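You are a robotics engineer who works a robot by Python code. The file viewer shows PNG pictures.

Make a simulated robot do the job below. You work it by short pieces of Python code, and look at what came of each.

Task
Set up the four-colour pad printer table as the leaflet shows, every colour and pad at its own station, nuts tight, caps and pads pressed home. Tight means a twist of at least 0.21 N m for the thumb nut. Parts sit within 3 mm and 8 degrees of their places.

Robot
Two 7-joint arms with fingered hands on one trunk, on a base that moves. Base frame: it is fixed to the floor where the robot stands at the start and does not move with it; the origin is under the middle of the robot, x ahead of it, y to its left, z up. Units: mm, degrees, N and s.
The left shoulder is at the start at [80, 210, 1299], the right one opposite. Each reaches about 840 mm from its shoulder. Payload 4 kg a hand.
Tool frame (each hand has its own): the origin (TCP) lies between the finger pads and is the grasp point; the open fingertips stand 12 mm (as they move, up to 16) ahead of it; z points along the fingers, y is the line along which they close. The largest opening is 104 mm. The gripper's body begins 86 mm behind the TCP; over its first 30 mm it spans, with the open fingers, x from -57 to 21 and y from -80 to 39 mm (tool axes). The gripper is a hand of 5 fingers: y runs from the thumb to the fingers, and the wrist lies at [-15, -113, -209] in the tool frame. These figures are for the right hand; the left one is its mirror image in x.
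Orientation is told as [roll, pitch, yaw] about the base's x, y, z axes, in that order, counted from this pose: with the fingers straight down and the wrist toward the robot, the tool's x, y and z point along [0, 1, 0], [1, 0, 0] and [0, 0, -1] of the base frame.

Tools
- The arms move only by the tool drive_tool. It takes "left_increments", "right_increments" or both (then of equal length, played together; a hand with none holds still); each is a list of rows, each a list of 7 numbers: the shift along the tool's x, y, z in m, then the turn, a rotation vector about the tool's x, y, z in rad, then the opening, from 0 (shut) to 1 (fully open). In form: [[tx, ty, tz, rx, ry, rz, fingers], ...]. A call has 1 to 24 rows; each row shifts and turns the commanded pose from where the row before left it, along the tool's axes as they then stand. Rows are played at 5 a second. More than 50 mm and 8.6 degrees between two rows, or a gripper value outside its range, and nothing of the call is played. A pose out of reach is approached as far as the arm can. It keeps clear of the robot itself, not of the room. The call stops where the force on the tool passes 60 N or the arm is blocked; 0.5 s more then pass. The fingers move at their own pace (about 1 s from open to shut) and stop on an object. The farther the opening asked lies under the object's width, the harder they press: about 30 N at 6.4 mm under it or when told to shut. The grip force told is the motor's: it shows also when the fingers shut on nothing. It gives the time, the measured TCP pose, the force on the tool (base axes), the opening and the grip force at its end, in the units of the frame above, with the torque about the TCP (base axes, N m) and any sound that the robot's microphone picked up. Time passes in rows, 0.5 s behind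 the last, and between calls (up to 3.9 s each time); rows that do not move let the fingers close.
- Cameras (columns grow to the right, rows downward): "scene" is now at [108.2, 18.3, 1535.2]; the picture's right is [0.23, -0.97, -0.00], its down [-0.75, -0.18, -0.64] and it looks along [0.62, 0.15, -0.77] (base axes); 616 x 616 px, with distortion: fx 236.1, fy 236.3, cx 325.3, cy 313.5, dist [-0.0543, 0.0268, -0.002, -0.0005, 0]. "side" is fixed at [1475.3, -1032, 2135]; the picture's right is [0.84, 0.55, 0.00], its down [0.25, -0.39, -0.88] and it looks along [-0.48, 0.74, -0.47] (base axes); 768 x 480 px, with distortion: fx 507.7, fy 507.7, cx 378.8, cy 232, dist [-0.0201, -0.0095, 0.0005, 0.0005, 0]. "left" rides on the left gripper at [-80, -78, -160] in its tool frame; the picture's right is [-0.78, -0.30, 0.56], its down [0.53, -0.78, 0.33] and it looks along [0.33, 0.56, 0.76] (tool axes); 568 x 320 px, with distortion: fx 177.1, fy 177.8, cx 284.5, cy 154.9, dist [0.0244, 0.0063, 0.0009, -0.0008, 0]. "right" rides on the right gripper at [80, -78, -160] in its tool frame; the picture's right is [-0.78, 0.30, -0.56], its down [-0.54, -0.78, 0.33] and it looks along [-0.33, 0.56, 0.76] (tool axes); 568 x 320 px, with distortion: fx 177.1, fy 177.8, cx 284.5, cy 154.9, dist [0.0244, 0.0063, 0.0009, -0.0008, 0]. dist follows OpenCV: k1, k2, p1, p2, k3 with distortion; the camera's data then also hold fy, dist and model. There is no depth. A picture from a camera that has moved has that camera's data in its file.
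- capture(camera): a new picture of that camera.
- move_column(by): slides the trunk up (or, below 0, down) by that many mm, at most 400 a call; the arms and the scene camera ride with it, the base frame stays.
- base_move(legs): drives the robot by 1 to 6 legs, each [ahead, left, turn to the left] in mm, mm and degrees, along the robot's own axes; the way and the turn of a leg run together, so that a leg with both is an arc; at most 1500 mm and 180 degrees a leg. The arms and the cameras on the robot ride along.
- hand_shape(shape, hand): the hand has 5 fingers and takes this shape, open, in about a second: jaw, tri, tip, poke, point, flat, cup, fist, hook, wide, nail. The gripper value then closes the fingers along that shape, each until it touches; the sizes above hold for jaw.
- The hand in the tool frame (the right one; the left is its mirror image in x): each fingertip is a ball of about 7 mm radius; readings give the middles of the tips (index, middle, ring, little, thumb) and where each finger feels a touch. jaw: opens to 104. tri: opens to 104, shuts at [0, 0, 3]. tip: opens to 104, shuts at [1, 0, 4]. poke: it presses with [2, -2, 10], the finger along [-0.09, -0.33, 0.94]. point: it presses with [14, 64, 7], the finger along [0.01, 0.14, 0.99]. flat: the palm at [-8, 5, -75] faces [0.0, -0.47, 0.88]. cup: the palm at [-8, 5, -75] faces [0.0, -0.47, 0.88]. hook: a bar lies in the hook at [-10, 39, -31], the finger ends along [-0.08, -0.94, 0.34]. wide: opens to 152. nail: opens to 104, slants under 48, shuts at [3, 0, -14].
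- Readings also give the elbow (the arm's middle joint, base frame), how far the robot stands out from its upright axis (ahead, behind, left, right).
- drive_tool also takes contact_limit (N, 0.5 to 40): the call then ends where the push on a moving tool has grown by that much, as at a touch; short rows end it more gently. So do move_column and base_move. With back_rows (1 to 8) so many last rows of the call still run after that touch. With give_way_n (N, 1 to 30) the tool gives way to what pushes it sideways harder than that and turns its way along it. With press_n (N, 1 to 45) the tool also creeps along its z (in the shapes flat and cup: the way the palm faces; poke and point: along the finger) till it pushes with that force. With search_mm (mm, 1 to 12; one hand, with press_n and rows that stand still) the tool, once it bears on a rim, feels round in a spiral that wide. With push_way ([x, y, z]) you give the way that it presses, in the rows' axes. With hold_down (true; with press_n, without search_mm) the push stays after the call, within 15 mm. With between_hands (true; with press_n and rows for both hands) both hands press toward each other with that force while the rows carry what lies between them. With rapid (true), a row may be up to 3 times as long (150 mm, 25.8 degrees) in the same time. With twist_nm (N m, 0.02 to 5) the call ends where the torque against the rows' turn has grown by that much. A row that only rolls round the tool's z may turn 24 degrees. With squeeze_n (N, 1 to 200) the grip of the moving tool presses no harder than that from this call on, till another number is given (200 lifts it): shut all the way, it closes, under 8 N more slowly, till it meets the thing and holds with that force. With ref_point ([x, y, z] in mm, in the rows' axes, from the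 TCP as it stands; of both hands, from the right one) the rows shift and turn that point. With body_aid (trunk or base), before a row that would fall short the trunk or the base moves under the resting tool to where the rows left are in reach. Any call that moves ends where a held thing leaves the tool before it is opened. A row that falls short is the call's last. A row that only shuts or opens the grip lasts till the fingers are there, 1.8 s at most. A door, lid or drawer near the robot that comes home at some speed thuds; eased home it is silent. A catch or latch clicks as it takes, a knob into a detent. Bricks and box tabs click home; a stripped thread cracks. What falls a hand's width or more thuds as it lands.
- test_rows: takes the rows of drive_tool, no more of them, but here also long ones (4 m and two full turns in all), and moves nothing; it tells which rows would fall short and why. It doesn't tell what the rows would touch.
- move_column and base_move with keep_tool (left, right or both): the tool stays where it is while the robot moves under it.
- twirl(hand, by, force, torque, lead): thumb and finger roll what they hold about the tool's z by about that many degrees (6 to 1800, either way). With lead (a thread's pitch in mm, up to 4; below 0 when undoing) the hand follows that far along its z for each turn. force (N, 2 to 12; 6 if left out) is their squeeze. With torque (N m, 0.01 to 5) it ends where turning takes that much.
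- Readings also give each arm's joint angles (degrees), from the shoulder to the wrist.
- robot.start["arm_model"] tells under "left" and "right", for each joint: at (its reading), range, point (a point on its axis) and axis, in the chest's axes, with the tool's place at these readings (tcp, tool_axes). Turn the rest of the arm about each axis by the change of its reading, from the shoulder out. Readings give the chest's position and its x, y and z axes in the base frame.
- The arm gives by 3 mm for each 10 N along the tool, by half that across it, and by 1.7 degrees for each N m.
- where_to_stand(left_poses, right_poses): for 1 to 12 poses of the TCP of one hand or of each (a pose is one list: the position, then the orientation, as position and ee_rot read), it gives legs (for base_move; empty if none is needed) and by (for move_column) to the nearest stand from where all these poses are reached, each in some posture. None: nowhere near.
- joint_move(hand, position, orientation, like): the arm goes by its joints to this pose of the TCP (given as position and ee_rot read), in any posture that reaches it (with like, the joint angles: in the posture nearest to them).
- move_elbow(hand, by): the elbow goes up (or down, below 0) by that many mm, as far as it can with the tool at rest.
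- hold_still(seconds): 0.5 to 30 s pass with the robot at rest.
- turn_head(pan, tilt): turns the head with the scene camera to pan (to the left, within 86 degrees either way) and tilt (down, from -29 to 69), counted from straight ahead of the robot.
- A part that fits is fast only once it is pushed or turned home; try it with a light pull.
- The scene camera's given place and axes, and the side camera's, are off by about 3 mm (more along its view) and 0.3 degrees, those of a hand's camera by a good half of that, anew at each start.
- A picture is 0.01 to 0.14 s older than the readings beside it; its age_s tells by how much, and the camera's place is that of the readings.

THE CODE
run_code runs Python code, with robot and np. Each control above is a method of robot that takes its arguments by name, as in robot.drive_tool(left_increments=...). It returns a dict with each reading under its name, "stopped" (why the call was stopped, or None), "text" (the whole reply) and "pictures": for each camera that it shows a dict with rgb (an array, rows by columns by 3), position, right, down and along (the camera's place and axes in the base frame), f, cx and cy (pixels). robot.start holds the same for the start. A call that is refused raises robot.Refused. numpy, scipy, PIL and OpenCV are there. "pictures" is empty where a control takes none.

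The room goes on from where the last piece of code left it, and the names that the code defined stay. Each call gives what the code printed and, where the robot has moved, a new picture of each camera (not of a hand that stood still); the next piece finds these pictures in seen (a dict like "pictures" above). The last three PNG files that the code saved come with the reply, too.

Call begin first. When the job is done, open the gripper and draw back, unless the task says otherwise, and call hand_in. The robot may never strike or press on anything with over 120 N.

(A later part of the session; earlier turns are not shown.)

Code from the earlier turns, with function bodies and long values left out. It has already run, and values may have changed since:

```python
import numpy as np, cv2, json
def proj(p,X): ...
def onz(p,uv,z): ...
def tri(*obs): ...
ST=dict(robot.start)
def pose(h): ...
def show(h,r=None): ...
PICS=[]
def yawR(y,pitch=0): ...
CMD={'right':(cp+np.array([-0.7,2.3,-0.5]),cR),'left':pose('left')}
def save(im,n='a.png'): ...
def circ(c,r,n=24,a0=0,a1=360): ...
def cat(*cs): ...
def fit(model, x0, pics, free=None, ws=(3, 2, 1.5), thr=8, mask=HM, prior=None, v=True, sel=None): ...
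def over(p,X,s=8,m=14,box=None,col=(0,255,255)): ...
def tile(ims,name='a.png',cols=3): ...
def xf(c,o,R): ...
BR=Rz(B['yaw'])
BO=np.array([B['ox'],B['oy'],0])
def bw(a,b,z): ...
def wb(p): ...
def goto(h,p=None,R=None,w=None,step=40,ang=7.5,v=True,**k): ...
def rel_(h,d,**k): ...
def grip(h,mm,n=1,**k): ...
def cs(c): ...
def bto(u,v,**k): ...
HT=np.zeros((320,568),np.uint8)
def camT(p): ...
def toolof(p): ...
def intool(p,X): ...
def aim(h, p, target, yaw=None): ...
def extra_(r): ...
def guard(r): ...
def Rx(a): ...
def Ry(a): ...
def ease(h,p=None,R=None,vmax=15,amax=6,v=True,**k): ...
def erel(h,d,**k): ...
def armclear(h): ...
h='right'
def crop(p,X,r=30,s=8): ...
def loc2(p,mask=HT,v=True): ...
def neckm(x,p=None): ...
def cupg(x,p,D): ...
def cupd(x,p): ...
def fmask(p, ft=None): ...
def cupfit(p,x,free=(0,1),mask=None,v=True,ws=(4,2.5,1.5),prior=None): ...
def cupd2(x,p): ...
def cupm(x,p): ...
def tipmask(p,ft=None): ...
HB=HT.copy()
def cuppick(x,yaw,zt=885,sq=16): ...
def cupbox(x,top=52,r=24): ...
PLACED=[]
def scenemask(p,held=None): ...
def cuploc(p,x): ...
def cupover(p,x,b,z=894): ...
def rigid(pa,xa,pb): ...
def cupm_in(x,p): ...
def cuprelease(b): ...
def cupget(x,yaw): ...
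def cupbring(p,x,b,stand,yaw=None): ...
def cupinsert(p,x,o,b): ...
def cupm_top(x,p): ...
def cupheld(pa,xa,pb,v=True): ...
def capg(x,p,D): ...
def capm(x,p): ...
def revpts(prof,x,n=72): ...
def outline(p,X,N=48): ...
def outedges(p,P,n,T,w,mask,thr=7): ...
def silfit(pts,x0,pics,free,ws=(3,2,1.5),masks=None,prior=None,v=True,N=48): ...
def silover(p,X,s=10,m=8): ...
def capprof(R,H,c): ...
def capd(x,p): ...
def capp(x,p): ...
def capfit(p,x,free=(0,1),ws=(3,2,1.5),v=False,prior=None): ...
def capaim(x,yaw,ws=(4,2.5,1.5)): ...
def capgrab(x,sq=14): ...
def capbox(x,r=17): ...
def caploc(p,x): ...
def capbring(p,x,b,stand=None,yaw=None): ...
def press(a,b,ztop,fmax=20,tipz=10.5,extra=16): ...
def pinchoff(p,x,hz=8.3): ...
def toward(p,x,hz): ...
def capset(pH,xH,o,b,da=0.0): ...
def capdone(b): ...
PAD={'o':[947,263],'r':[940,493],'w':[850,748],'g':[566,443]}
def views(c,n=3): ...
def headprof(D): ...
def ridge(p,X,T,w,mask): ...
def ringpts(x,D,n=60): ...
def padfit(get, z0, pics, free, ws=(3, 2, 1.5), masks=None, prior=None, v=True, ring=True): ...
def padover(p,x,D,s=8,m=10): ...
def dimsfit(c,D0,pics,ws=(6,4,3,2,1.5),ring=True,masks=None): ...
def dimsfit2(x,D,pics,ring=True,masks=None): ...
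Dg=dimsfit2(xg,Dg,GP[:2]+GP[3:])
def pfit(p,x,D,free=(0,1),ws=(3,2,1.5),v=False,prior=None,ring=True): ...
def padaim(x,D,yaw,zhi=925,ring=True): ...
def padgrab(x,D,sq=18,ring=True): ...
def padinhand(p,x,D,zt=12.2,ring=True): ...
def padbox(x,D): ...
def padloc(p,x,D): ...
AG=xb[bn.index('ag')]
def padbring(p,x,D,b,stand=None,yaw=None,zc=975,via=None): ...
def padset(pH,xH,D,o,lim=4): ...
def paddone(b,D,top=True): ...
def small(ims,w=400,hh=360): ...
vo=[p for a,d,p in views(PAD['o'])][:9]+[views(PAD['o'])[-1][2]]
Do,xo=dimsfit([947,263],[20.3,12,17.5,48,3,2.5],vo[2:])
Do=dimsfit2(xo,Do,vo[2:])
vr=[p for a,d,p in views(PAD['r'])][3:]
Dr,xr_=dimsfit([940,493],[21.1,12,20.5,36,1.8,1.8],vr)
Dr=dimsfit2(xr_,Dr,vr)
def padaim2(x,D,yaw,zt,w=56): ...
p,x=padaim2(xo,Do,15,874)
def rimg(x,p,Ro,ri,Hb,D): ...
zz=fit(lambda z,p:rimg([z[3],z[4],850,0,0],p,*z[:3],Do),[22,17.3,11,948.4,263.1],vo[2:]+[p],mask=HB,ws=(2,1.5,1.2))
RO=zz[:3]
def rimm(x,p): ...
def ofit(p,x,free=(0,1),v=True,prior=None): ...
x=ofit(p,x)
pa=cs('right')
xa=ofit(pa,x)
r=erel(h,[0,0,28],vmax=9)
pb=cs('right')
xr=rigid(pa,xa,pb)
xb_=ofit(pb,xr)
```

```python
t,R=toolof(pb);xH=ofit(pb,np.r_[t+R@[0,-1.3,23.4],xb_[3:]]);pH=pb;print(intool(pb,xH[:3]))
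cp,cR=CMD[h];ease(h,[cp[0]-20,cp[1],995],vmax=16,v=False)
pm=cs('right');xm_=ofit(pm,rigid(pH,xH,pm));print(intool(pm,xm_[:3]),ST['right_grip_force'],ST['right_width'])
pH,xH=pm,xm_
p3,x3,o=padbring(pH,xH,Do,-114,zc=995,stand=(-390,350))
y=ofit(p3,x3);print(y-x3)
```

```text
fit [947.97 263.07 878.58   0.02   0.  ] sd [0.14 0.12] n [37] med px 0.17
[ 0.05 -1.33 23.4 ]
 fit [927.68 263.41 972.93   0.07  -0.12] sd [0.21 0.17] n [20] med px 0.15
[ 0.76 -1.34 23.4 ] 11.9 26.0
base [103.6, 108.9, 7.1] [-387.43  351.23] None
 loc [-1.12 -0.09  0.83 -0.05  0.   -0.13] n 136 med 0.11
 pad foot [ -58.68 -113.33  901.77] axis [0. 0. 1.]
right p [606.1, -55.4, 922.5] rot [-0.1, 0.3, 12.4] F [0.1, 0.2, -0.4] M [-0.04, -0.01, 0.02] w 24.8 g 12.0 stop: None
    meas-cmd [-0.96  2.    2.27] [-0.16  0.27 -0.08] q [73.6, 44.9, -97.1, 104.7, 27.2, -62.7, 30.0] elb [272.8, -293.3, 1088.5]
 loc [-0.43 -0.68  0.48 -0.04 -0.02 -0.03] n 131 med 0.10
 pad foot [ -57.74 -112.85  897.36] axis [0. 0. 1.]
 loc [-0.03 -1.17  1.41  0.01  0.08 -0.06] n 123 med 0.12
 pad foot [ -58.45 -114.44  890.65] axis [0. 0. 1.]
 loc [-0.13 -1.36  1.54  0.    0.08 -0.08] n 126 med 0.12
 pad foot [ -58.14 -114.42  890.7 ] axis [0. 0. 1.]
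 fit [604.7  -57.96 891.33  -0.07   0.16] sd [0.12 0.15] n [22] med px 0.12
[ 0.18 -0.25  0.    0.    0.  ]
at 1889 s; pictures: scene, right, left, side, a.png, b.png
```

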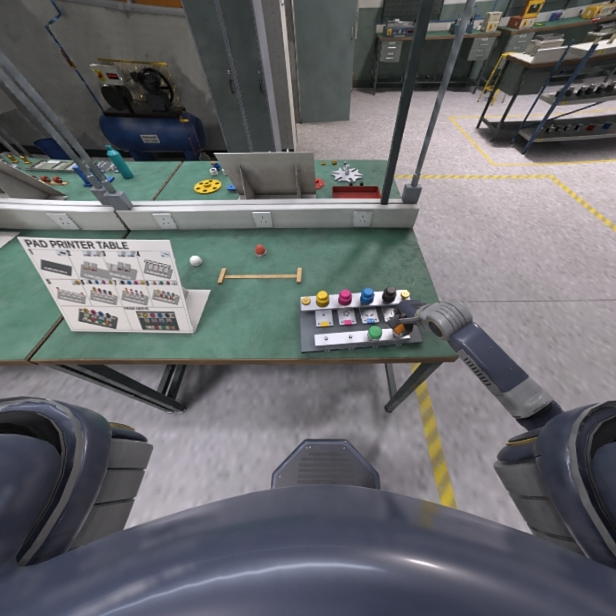

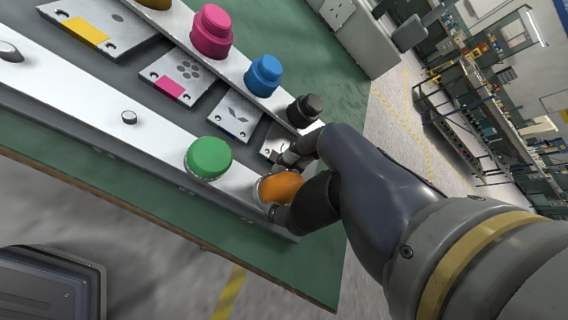

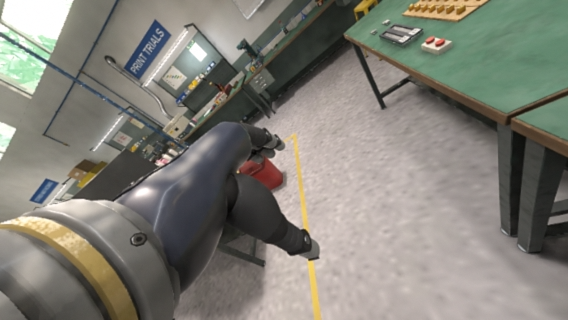

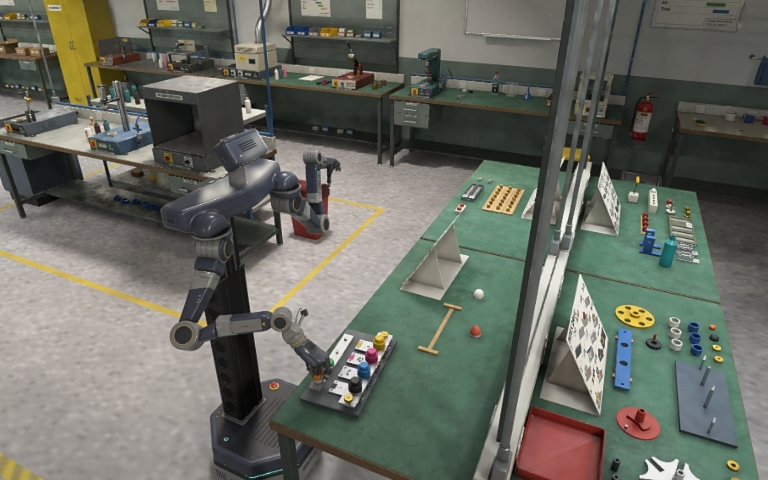

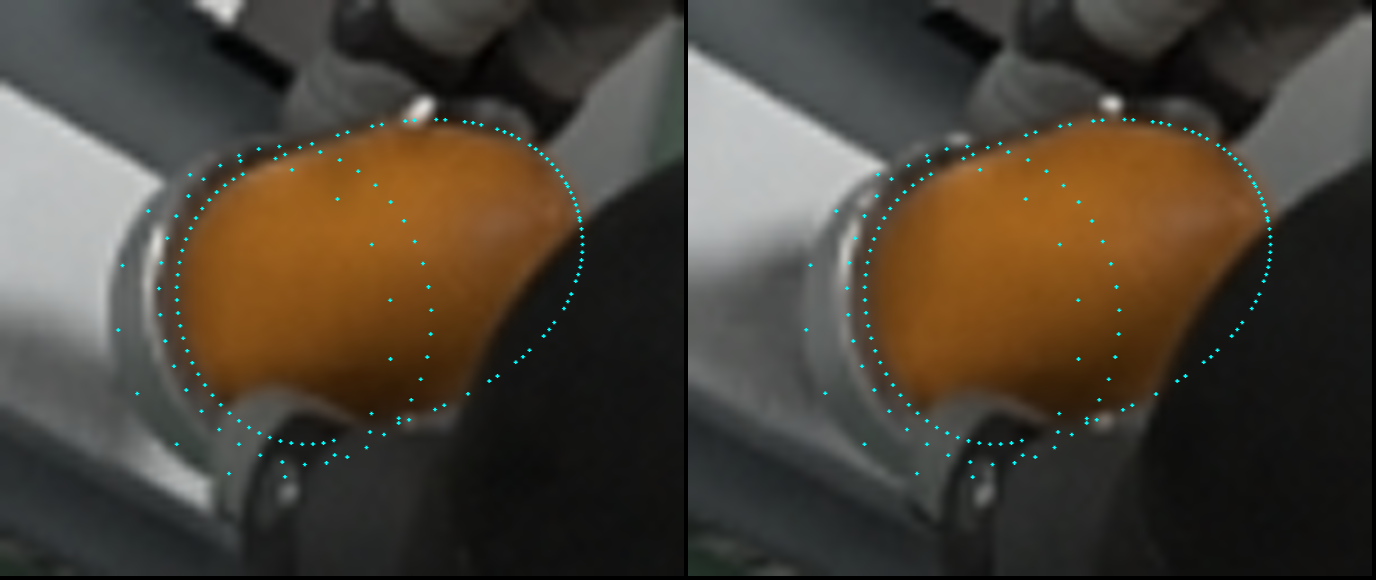

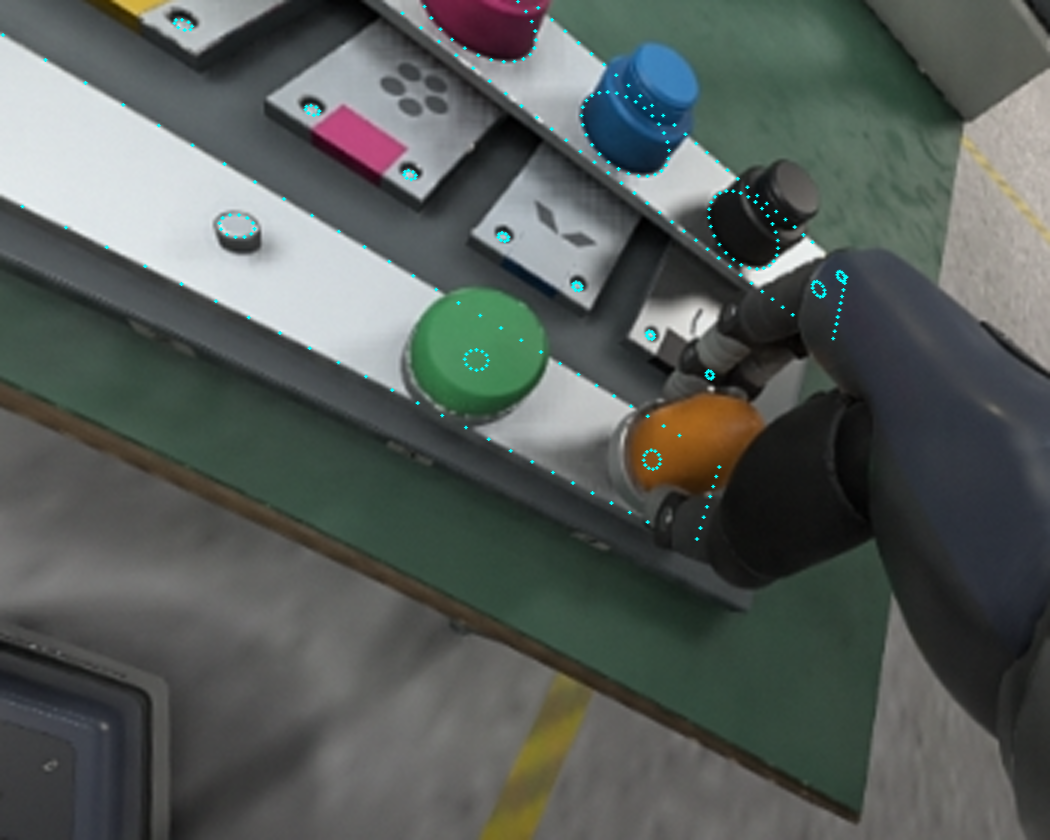

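```python
rel_(h,BR@[0,0.4,0],v=False)
sn,o=padset(pH,xH,Do,o);print(sn)
def paddone2(b,D,n=3):
    for i in range(n):
        r=rel_(h,[0,0,-2],step=1,v=False);print('push',r['right_force'],r['right_position'],extra_(r))
    r=rel_(h,[0,0,2*n-0.5],step=1.5,v=False)
    grip(h,58,n=3)
    ztop=878+D[1]+D[3]
    goto(h,np.r_[CMD[h][0][:2],ztop+35],step=9,v=False)
    PLACED.append((padbox(np.r_[bw(AG,b,878),0,0],D)-BO)@BR)
    p=cs('right');return loc2(p,scenemask(p))
if sn:
    pl=paddone2(-114,Do)
    x=pfit(pl,np.r_[bw(AG,-114,878),0,0],Do,free=(0,1,2),prior=[.4,.4,3,1,1],v=True);print(wb(x[:3]))
    save(padover(pl,x,Do,10,20),'a.png')
```

```text
>> ['heard: snap']
right p [606.6, -57.4, 904.2] rot [-0.1, 0.2, 12.4] F [-0.7, 1.2, 0.1] M [0.0, -0.04, -0.02] w 25.6 g 12.3 stop: stopped in row 17 (right hand): the force on the tool changed by as much as was asked; the commanded pose now lies on the row's line, as far along as the tool got
    meas-cmd [-0.44  0.36  0.01] [-0.14  0.17 -0.08] q [74.8, 43.1, -99.1, 102.5, 25.5, -59.9, 29.3] elb [269.4, -292.7, 1082.0]
 loc [-0.59 -0.82  1.34 -0.02 -0.04 -0.05] n 109 med 0.13
 pad foot [ -58.13 -113.32  879.19] axis [0. 0. 1.]
[-0.77, 1.53, -0.37] [[5.7, 14.0, 3.9], [-7.5, 14.6, 3.9], None, None, [0.3, -17.9, 2.9]] []
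True
push [-1.5, 1.3, 1.8] [606.6, -57.4, 904.1] []
push [0.1, 0.5, 7.4] [606.7, -57.2, 903.8] []
push [-0.6, 1.9, 11.1] [607.5, -56.9, 902.6] []
 loc [ 0.4  -0.44  0.25 -0.09 -0.03 -0.  ] n 152 med 0.12
 pad [604.01 -55.37 883.28   0.     0.  ] n [(26, 34)] med px 0.26
[ -60.12 -112.02  883.28]
at 1905 s; pictures: scene, right, side, a.png
```

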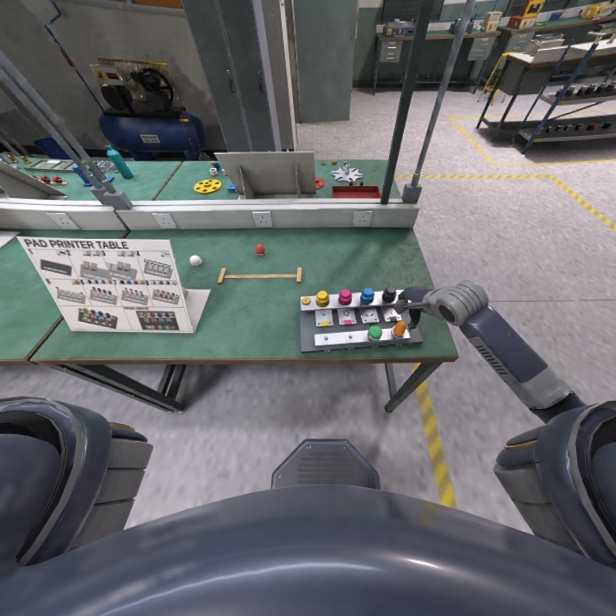

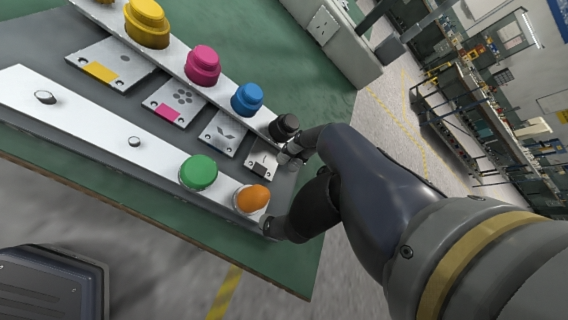

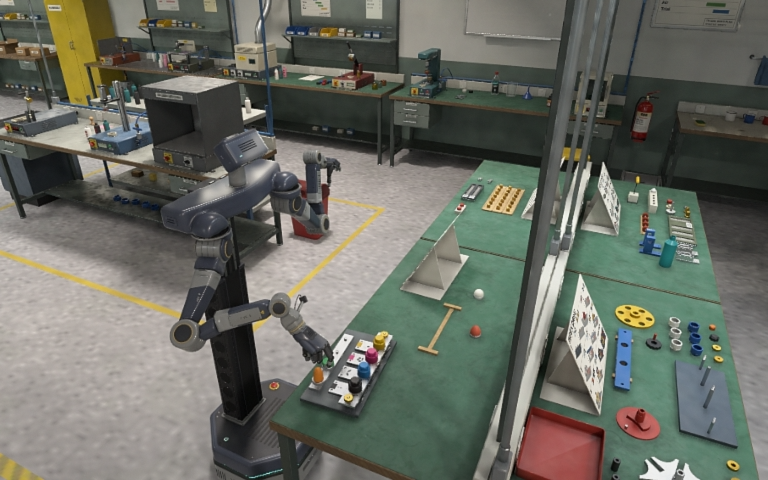

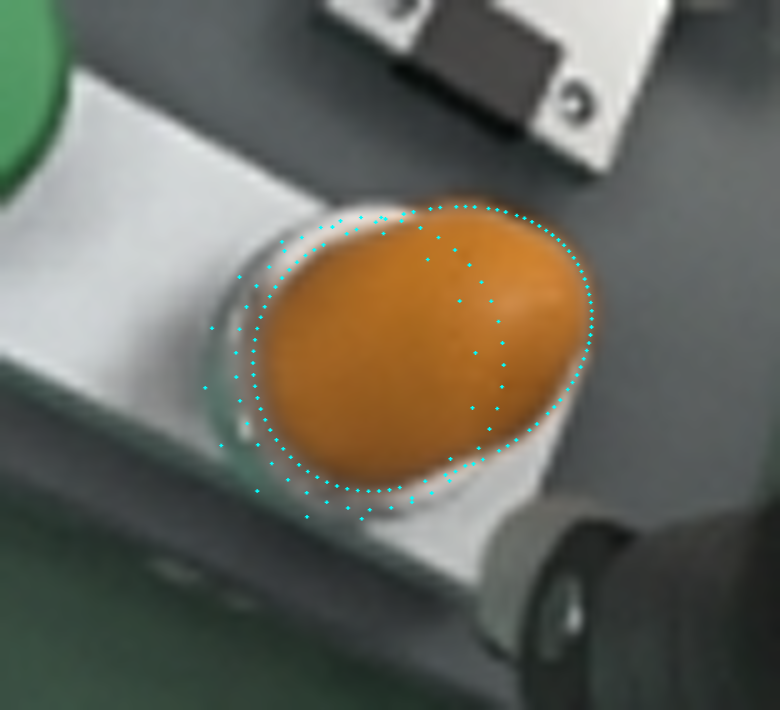

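```python
print(type(PICS),len(PICS))
P_=PICS if isinstance(PICS,list) else list(PICS.values())
print([k for k in P_[0].keys()])
rs=[p for p in P_ if p.get('cam')=='right']
print(len(rs))
tile([cv2.resize(p['rgb'],(568,320)) for p in rs[:12]],'a.png',3)
```

```text
<class 'list'> 396
['position', 'right', 'down', 'along', 'f', 'cx', 'cy', 'fy', 'dist', 'model', 'age_s', 'rgb', 'cam', 'tag', 'tp', 'tR', 'id']
391
at 1905 s; pictures: a.png
```

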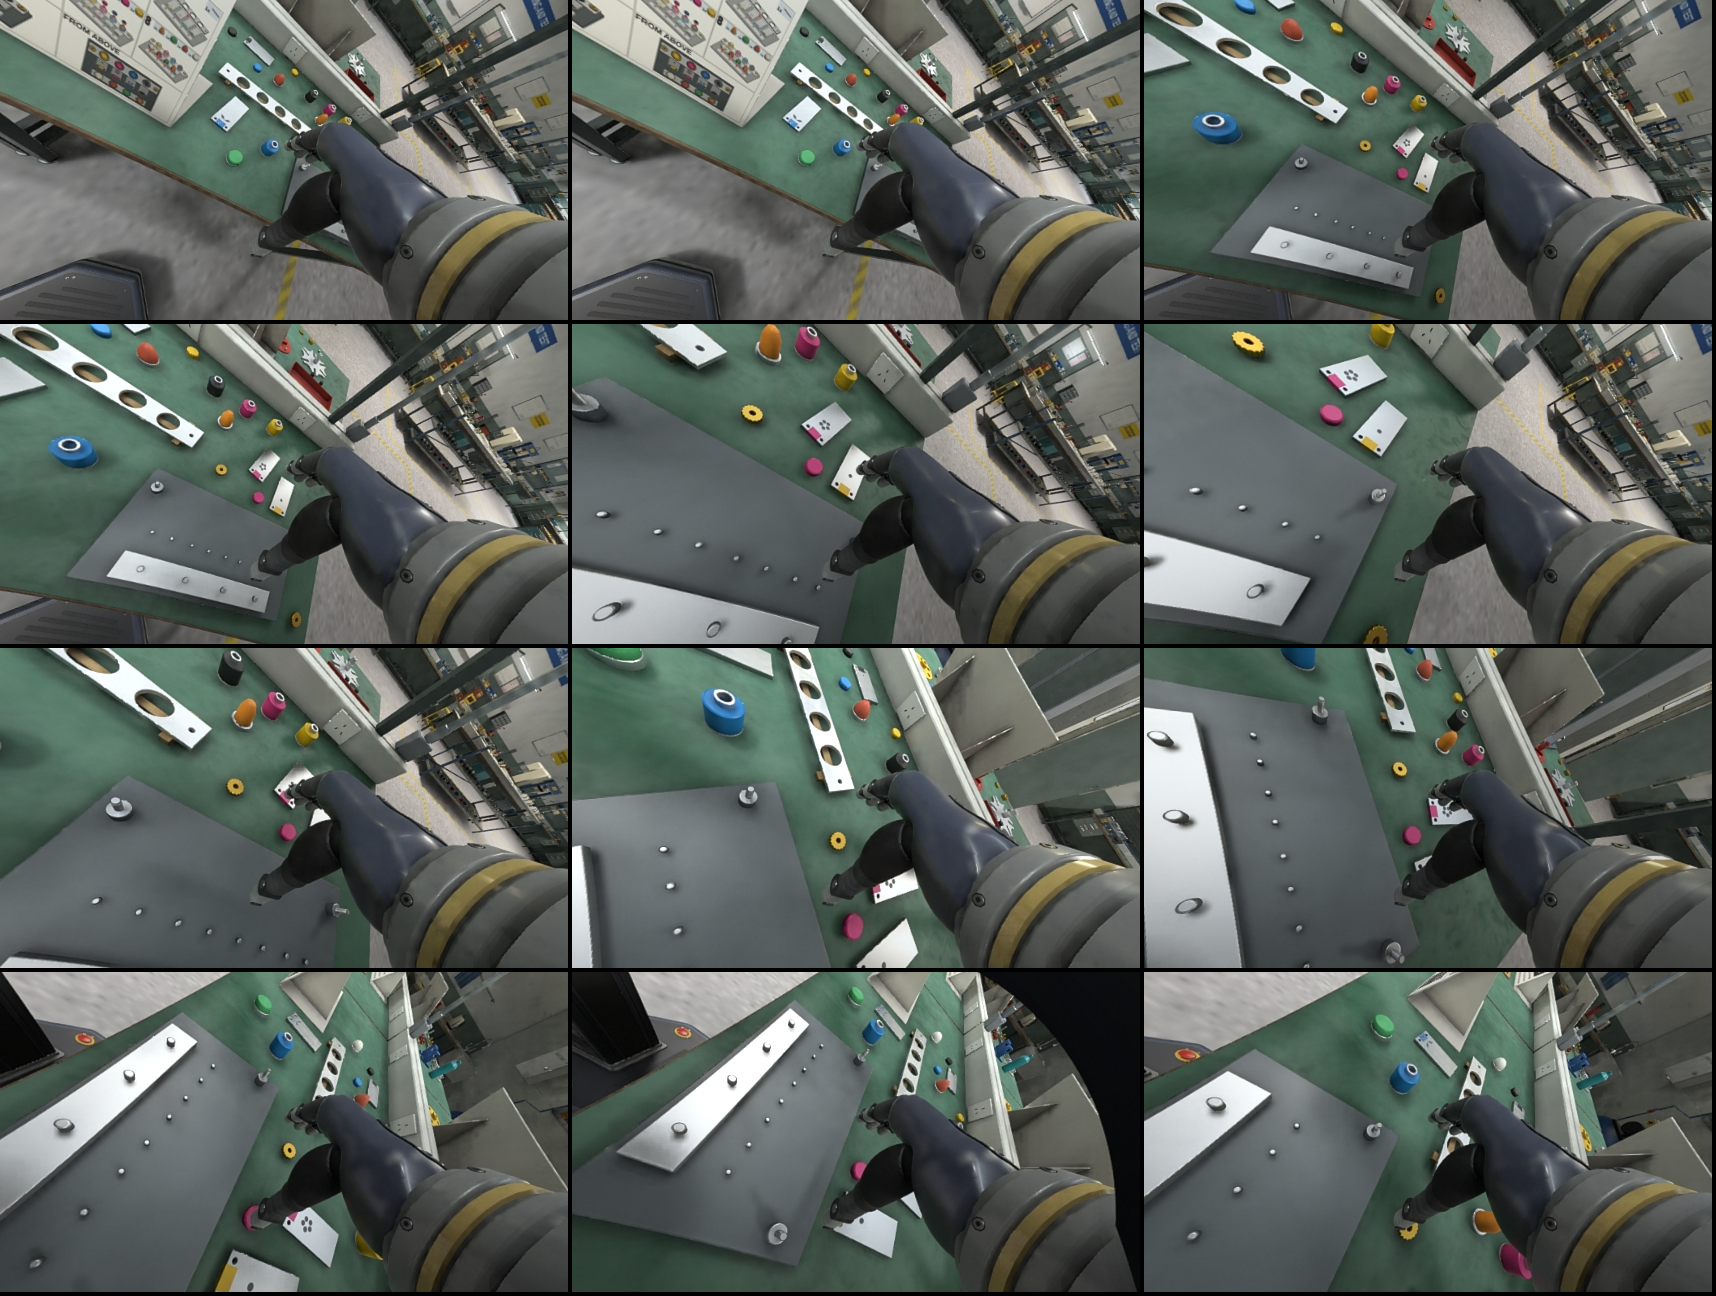

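```python
g=onz(rs[0],np.array([230,115.]),860);print(g)
ims=[]
for p in rs[:130]:
    d=g-camT(p)[0]
    if d@np.array(p['along'])<0.5*np.linalg.norm(d): continue
    u=proj(p,g[None])[0]
    if 40<u[0]<520 and 40<u[1]<280 and not HT[int(u[1]),int(u[0])]: ims.append((p['id'],cv2.resize(crop(p,g,38,4),(300,300))))
print([i for i,_ in ims])
tile([m for i,m in ims[:15]],'a.png',5)
```

```text
[668.76 530.99 860.  ]
[1, 2, 11, 12, 13, 36, 37, 38, 39, 40, 41, 42, 43, 44, 49, 50, 51, 52, 53, 54, 55, 57, 58, 59, 60, 61, 62, 63, 64, 65, 67, 68, 69, 70, 71, 72, 73, 74, 75, 76, 77, 78, 79, 80, 81, 82, 83, 84, 85, 86, 92, 117, 118, 119, 120, 121, 122, 123, 124, 125, 126, 127, 128, 129, 130]
at 1905 s; pictures: a.png
```

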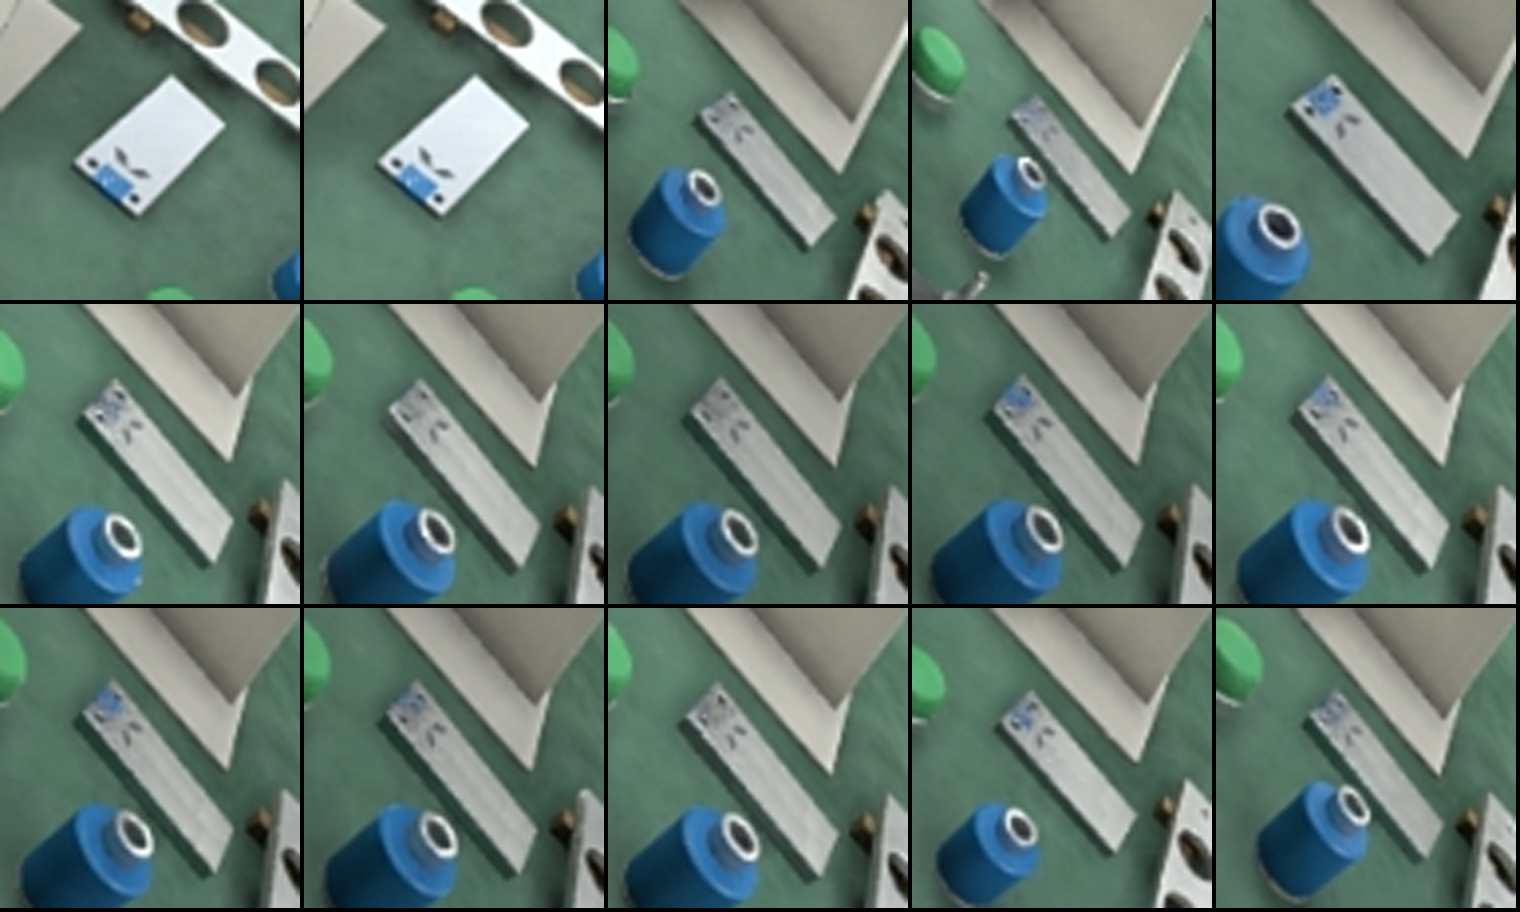

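```python
z=padfit(lambda z,j:([z[6],z[7],850,0,0],z[:6]),np.r_[21.1,11.7,20.2,36,1.7,1.8,943.4,495.3],vr,[3,4,5,6,7],prior=[1,2,1.5,6,.7,.7,5,5]);Dr=z[:6];xr_=np.r_[z[6:8],850,0,0]
goto(h,[640,-20,1010],yawR(15),w=64/104,v=False)
goto(h,[680,60,1010],v=False)
r=bto(-125,600)
print(ST['right_position'],armclear(h))
goto(h,[xr_[0],xr_[1],975],yawR(18),v=False);print(armclear(h))
p,x=padaim(xr_,Dr,18,zhi=935)
pH,xH=padgrab(x,Dr)
xH=padinhand(pH,xH,Dr)
```

```text
pad [ 21.1   11.7   20.2   35.41   2.15   1.65 943.37 494.81] n [(32, 29), (32, 32), (30, 30), (29, 32), (25, 32), (24, 33), (19, 31), (0, 44)] med px 0.34
base [332.1, 386.1, 7.4] [-125.99  597.6 ] None
[907.0, 342.0, 1009.7] 343.1710910201339
238.56842545677233
 pad [942.56 495.62 850.     0.     0.  ] n [(22, 32)] med px 0.13
 pad [943.79 495.68] [-0.28 -0.51 34.41]
 pad [942.39 495.8 ] [ 0.81 -1.18 16.25]
right p [942.8, 496.4, 862.0] rot [0.0, 0.0, 18.2] F [-0.2, 0.5, 1.7] M [-0.02, -0.1, -0.02] w 63.0 g 0.3 stop: stopped in row 10 (right hand): the force on the tool changed by as much as was asked; the commanded pose now lies on the row's line, as far along as the tool got
    meas-cmd [-0.8  -0.11  0.01] [ 0.   -0.    0.21] q [1.4, 55.1, -74.8, 49.3, 26.2, -50.0, 49.1] elb [679.7, 194.6, 1123.9]
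 pad [943.5  495.58] [-0.21  0.12 11.93]
right p [942.6, 496.3, 862.9] rot [0.0, 0.1, 18.2] F [-0.5, 0.3, 0.0] M [0.03, 0.0, 0.01] w 36.9 g 12.6 stop: None
[[8.8, 24.3, 4.2], [-9.3, 24.6, 3.6], [-24.5, -7.0, -60.0], [-35.7, -8.0, -65.8], [0.2, -26.6, 3.4]] [[6.1, 21.1, 3.3], [-8.1, 19.6, 3.8], None, None, [-0.8, -21.9, 3.2]]
 pad [942.68 494.9  850.     0.     0.  ] n [(1, 20)] med px 0.15
 in tool [-0.77 -0.82 12.32]
 pad [943.63 494.64 878.88  -0.05  -0.02] n [(0, 17)] med px 0.22
 in tool [-1.26 -0.49 12.32] 35.3 17.7 [[8.3, 24.1, 4.1], [-10.7, 25.1, 3.9], [-26.5, -3.8, -65.6], [-37.7, -4.5, -70.9], [0.9, -27.3, 2.3]] [0.3, -0.2, -0.4]
 pad [943.58 494.69 879.    -0.05  -0.02] n [(0, 17)] med px 0.19
 in tool [-1.2  -0.53 12.2 ] tips centre [-2.52 -0.57]
at 1930 s; pictures: scene, right, left, side, a.png
```

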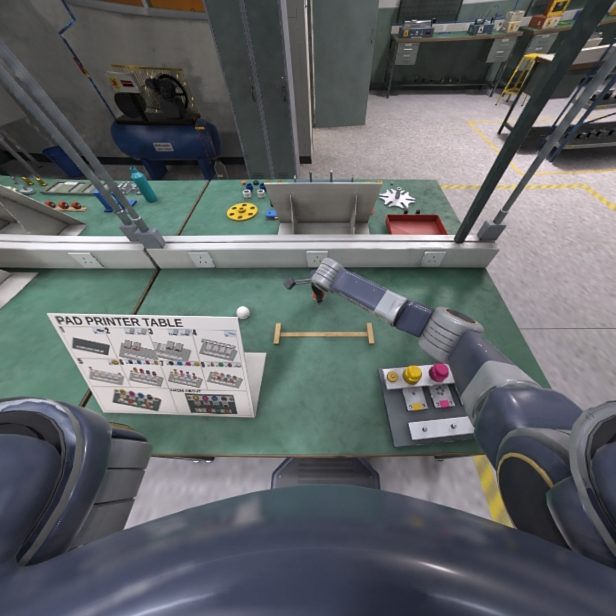

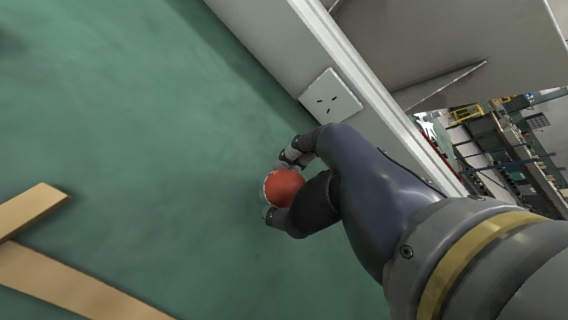

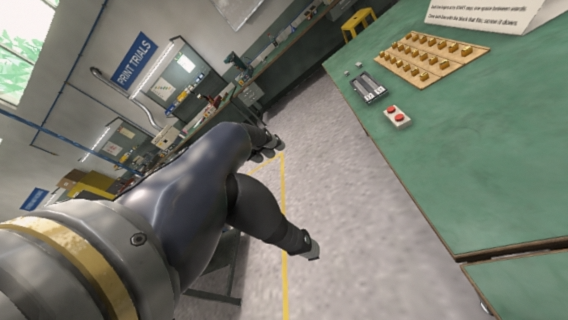

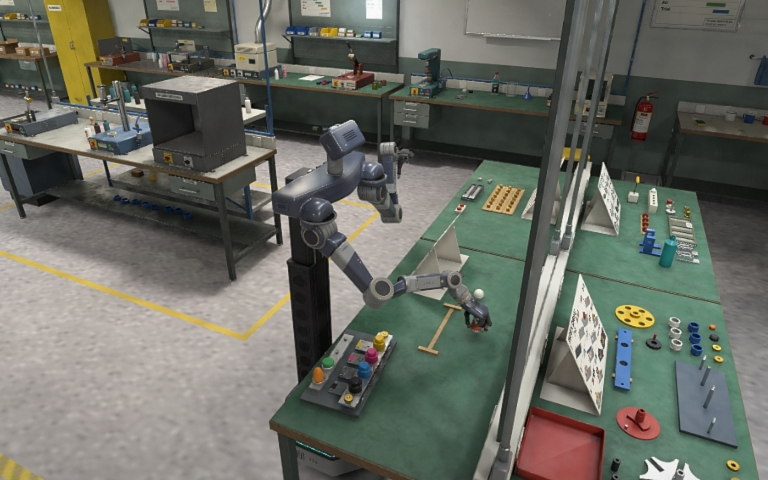

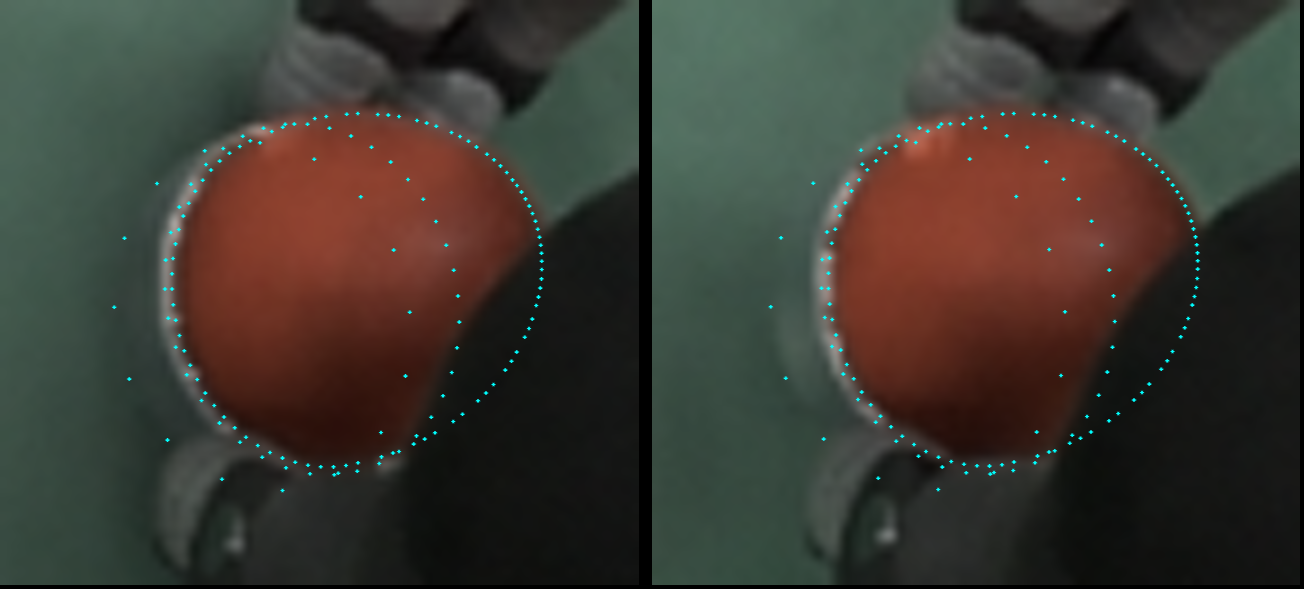

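```python
print(pose(h), xH, Dr, Dg, Do, PAD)
```

```text
(array([942.4, 496.8, 892. ]), array([[-0.31,  0.95, -0.  ],
       [ 0.95,  0.31, -0.  ],
       [ 0.  , -0.  , -1.  ]])) [943.58 494.69 879.    -0.05  -0.02] [21.1  11.7  20.2  35.41  2.15  1.65] [21.11 11.98 21.13 14.24  7.94  8.01] [19.89 10.44 17.53 48.18  2.43  2.69] {'o': [947, 263], 'r': [940, 493], 'w': [850, 748], 'g': [566, 443]}
at 1930 s; pictures: none, as the robot has not moved
```

```python
p3,x3,o=padbring(pH,xH,Dr,38,zc=985,stand=(-385,420))
print(ST['right_width'],ST['right_grip_force'],ST['right_force'])
```

```text
base [94.5, 179.2, 6.8] [-387.65  422.11] None
 loc [ 0.27 -1.27  1.7  -0.11  0.04  0.06] n 83 med 0.17
 pad foot [-57.71  36.51 912.39] axis [-0.  0.  1.]
right p [573.9, 92.3, 909.8] rot [-0.1, -0.1, 12.7] F [-0.3, -0.4, -1.2] M [0.02, -0.01, -0.02] w 34.1 g 18.2 stop: None
    meas-cmd [ 1.1  -0.6   0.19] [-0.08 -0.12  0.22] q [62.3, 39.4, -100.3, 106.2, 14.1, -68.0, 43.6] elb [296.6, -191.8, 1070.1]
 loc [-0.65 -1.38  0.52 -0.06 -0.04 -0.  ] n 83 med 0.18
 pad foot [-57.21  37.72 896.25] axis [-0. -0.  1.]
 loc [-0.45 -1.07  0.93 -0.1  -0.01 -0.  ] n 81 med 0.19
 pad foot [-59.28  38.12 890.51] axis [-0. -0.  1.]
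 loc [-0.55 -1.64  0.59 -0.05 -0.01  0.04] n 83 med 0.18
 pad foot [-57.98  38.97 890.76] axis [-0. -0.  1.]
 loc [-0.55 -1.21  0.02 -0.06 -0.02  0.06] n 82 med 0.16
 pad foot [-58.23  37.83 890.62] axis [-0. -0.  1.]
34.1 17.9 [0.1, -0.4, -1.2]
at 1948 s; pictures: scene, right, left, side, a.png, b.png
```

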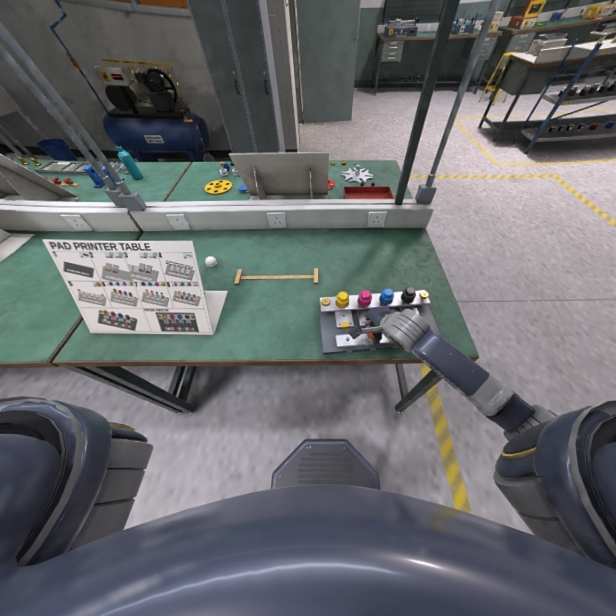

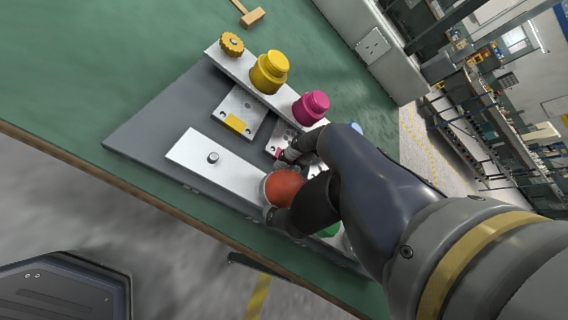

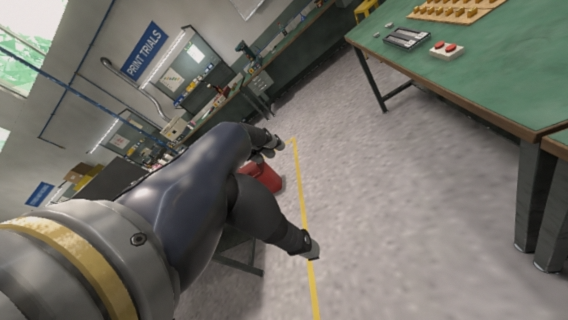

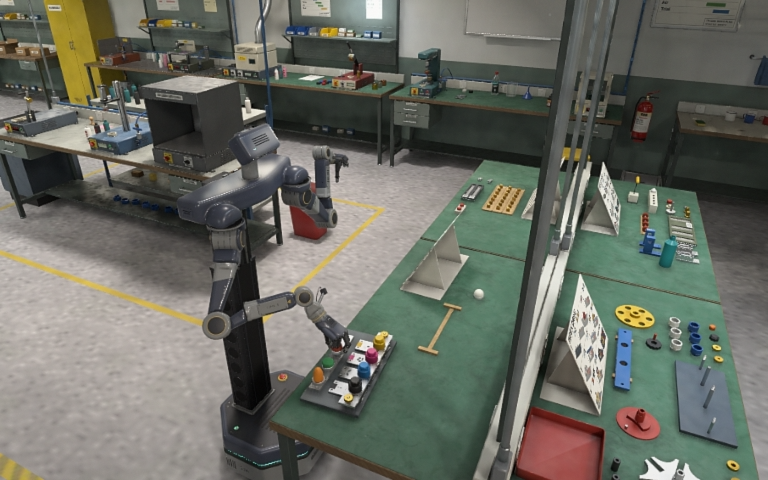

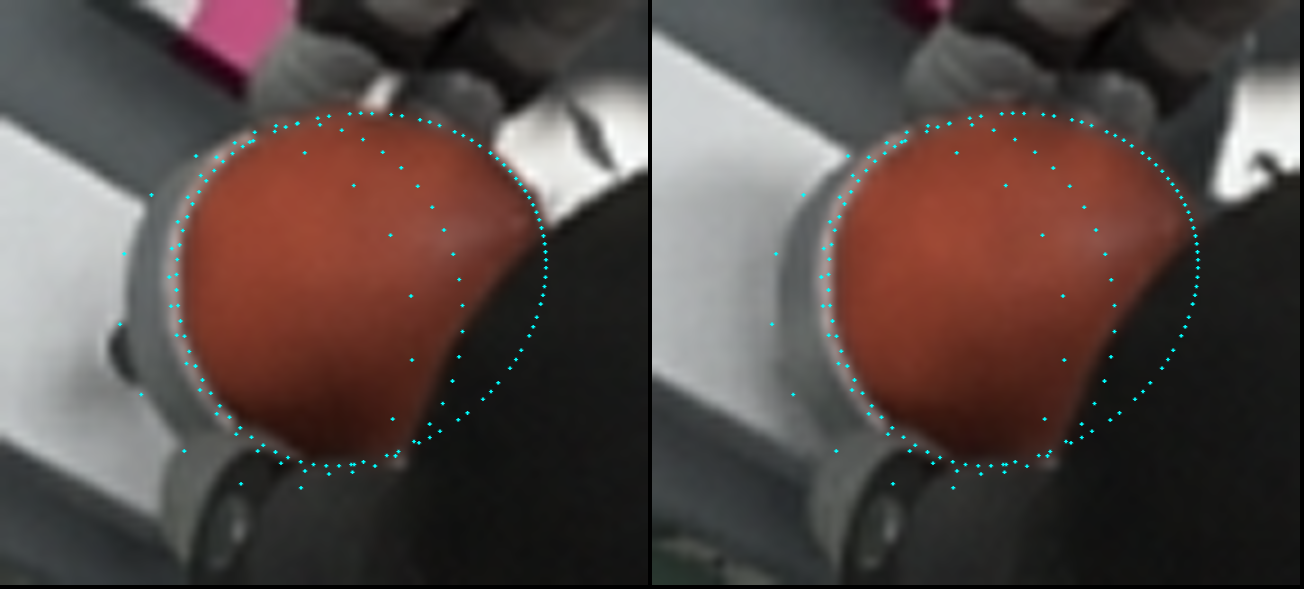

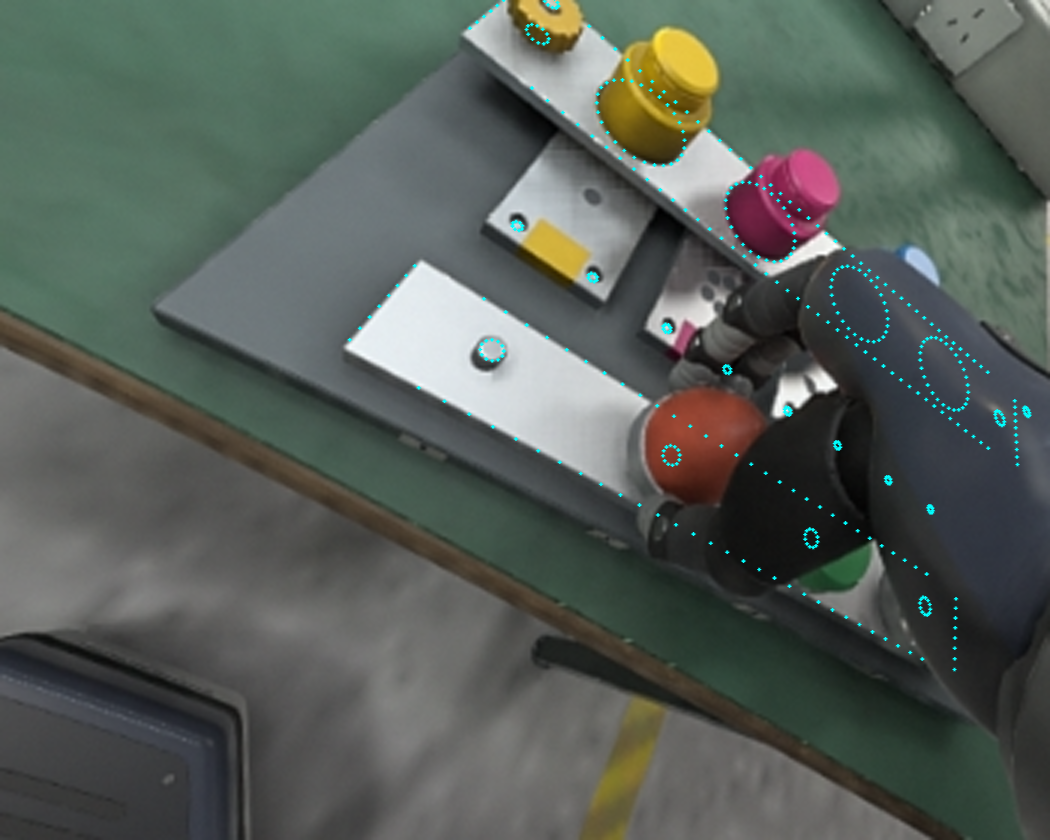

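```python
sn,o=padset(pH,xH,Dr,o)
print(sn,wb(o))
```

```text
right p [572.8, 91.9, 900.2] rot [-0.1, -0.1, 12.6] F [-0.6, 0.9, 0.0] M [0.0, 0.01, -0.01] w 34.5 g 18.1 stop: stopped in row 9 (right hand): the force on the tool changed by as much as was asked; the commanded pose now lies on the row's line, as far along as the tool got
    meas-cmd [-0.12 -0.32  0.01] [-0.08 -0.12  0.12] q [63.2, 38.5, -101.5, 105.2, 13.1, -66.5, 43.5] elb [291.1, -191.2, 1066.3]
 loc [ 0.03 -1.81  1.36 -0.08  0.    0.07] n 81 med 0.17
 pad foot [-57.96  37.78 887.02] axis [-0. -0.  1.]
[-0.63, 0.74, 1.31] [[6.2, 20.1, 3.2], [-7.9, 20.4, 3.9], None, None, [-0.7, -22.4, 3.1]] []
False [-57.96  37.78 887.02]
at 1954 s; pictures: scene, right, side, a.png
```

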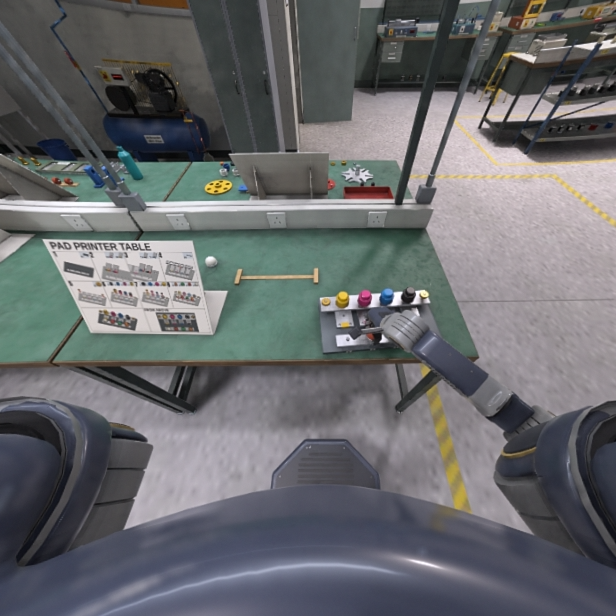

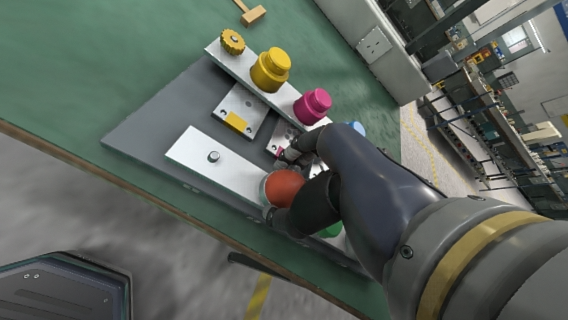

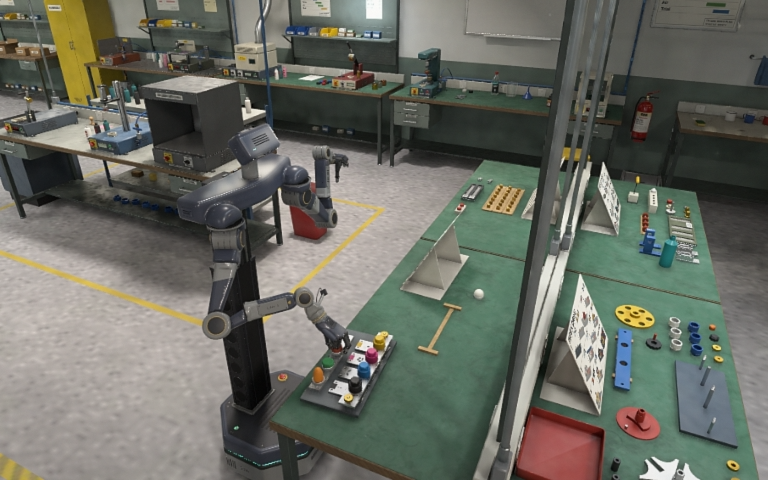

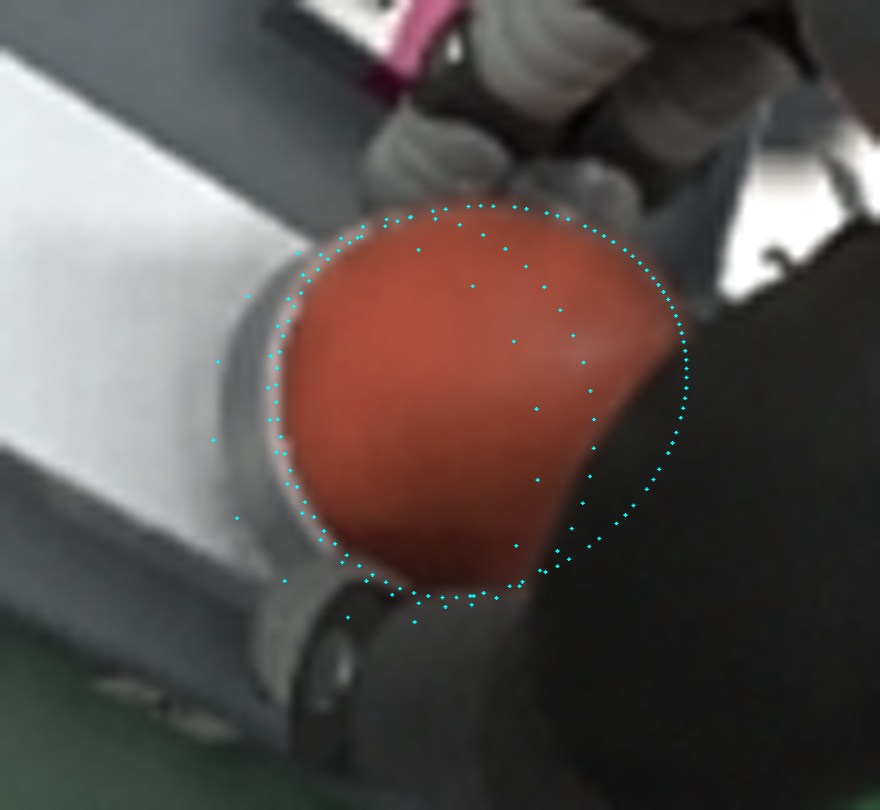

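```python
r=rel_(h,[0,0,2.5],step=1.2,v=False)
p=cs('right');x=rigid(pH,xH,p);print('old in tool',intool(p,x[:3]),x[3:])
y=pfit(p,x,Dr,ws=(2,1.5),v=True);print('free in tool',intool(p,y[:3]),y[3:])
y2=padinhand(p,y,Dr)
print(ST['right_fingertips'],ST.get('right_touch'))
pl,o,R=padloc(p,y,Dr);pl,o2,R=padloc(p,y2,Dr)
tile([padover(p,y,Dr,9,12),padover(p,y2,Dr,9,12)],'a.png',2)
```

```text
old in tool [-1.2  -0.53 12.2 ] [ 0.16 -0.18]
 pad [572.67  91.38 887.64   0.16  -0.18] n [(0, 17)] med px 0.07
free in tool [-1.46 -0.53 12.2 ] [ 0.16 -0.18]
 pad [572.68  91.38 887.64   0.16  -0.18] n [(0, 16)] med px 0.07
 in tool [-1.46 -0.52 12.2 ] tips centre [-1.82 -0.78]
[[9.1, 23.4, 3.8], [-8.1, 25.0, 3.9], [-26.5, -3.8, -65.6], [-37.7, -4.5, -70.9], [0.6, -27.2, 3.1]] [[7.0, 20.4, 3.4], [-7.3, 20.9, 3.7], None, None, [-1.0, -22.6, 2.6]]
 loc [ 0.1  -1.39  0.52 -0.03  0.02 -0.02] n 81 med 0.17
 pad foot [-57.67  38.41 887.8 ] axis [-0. -0.  1.]
 loc [ 0.1  -1.39  0.52 -0.03  0.02 -0.02] n 81 med 0.17
 pad foot [-57.65  38.41 887.8 ] axis [-0. -0.  1.]
at 1958 s; pictures: scene, side, a.png
```

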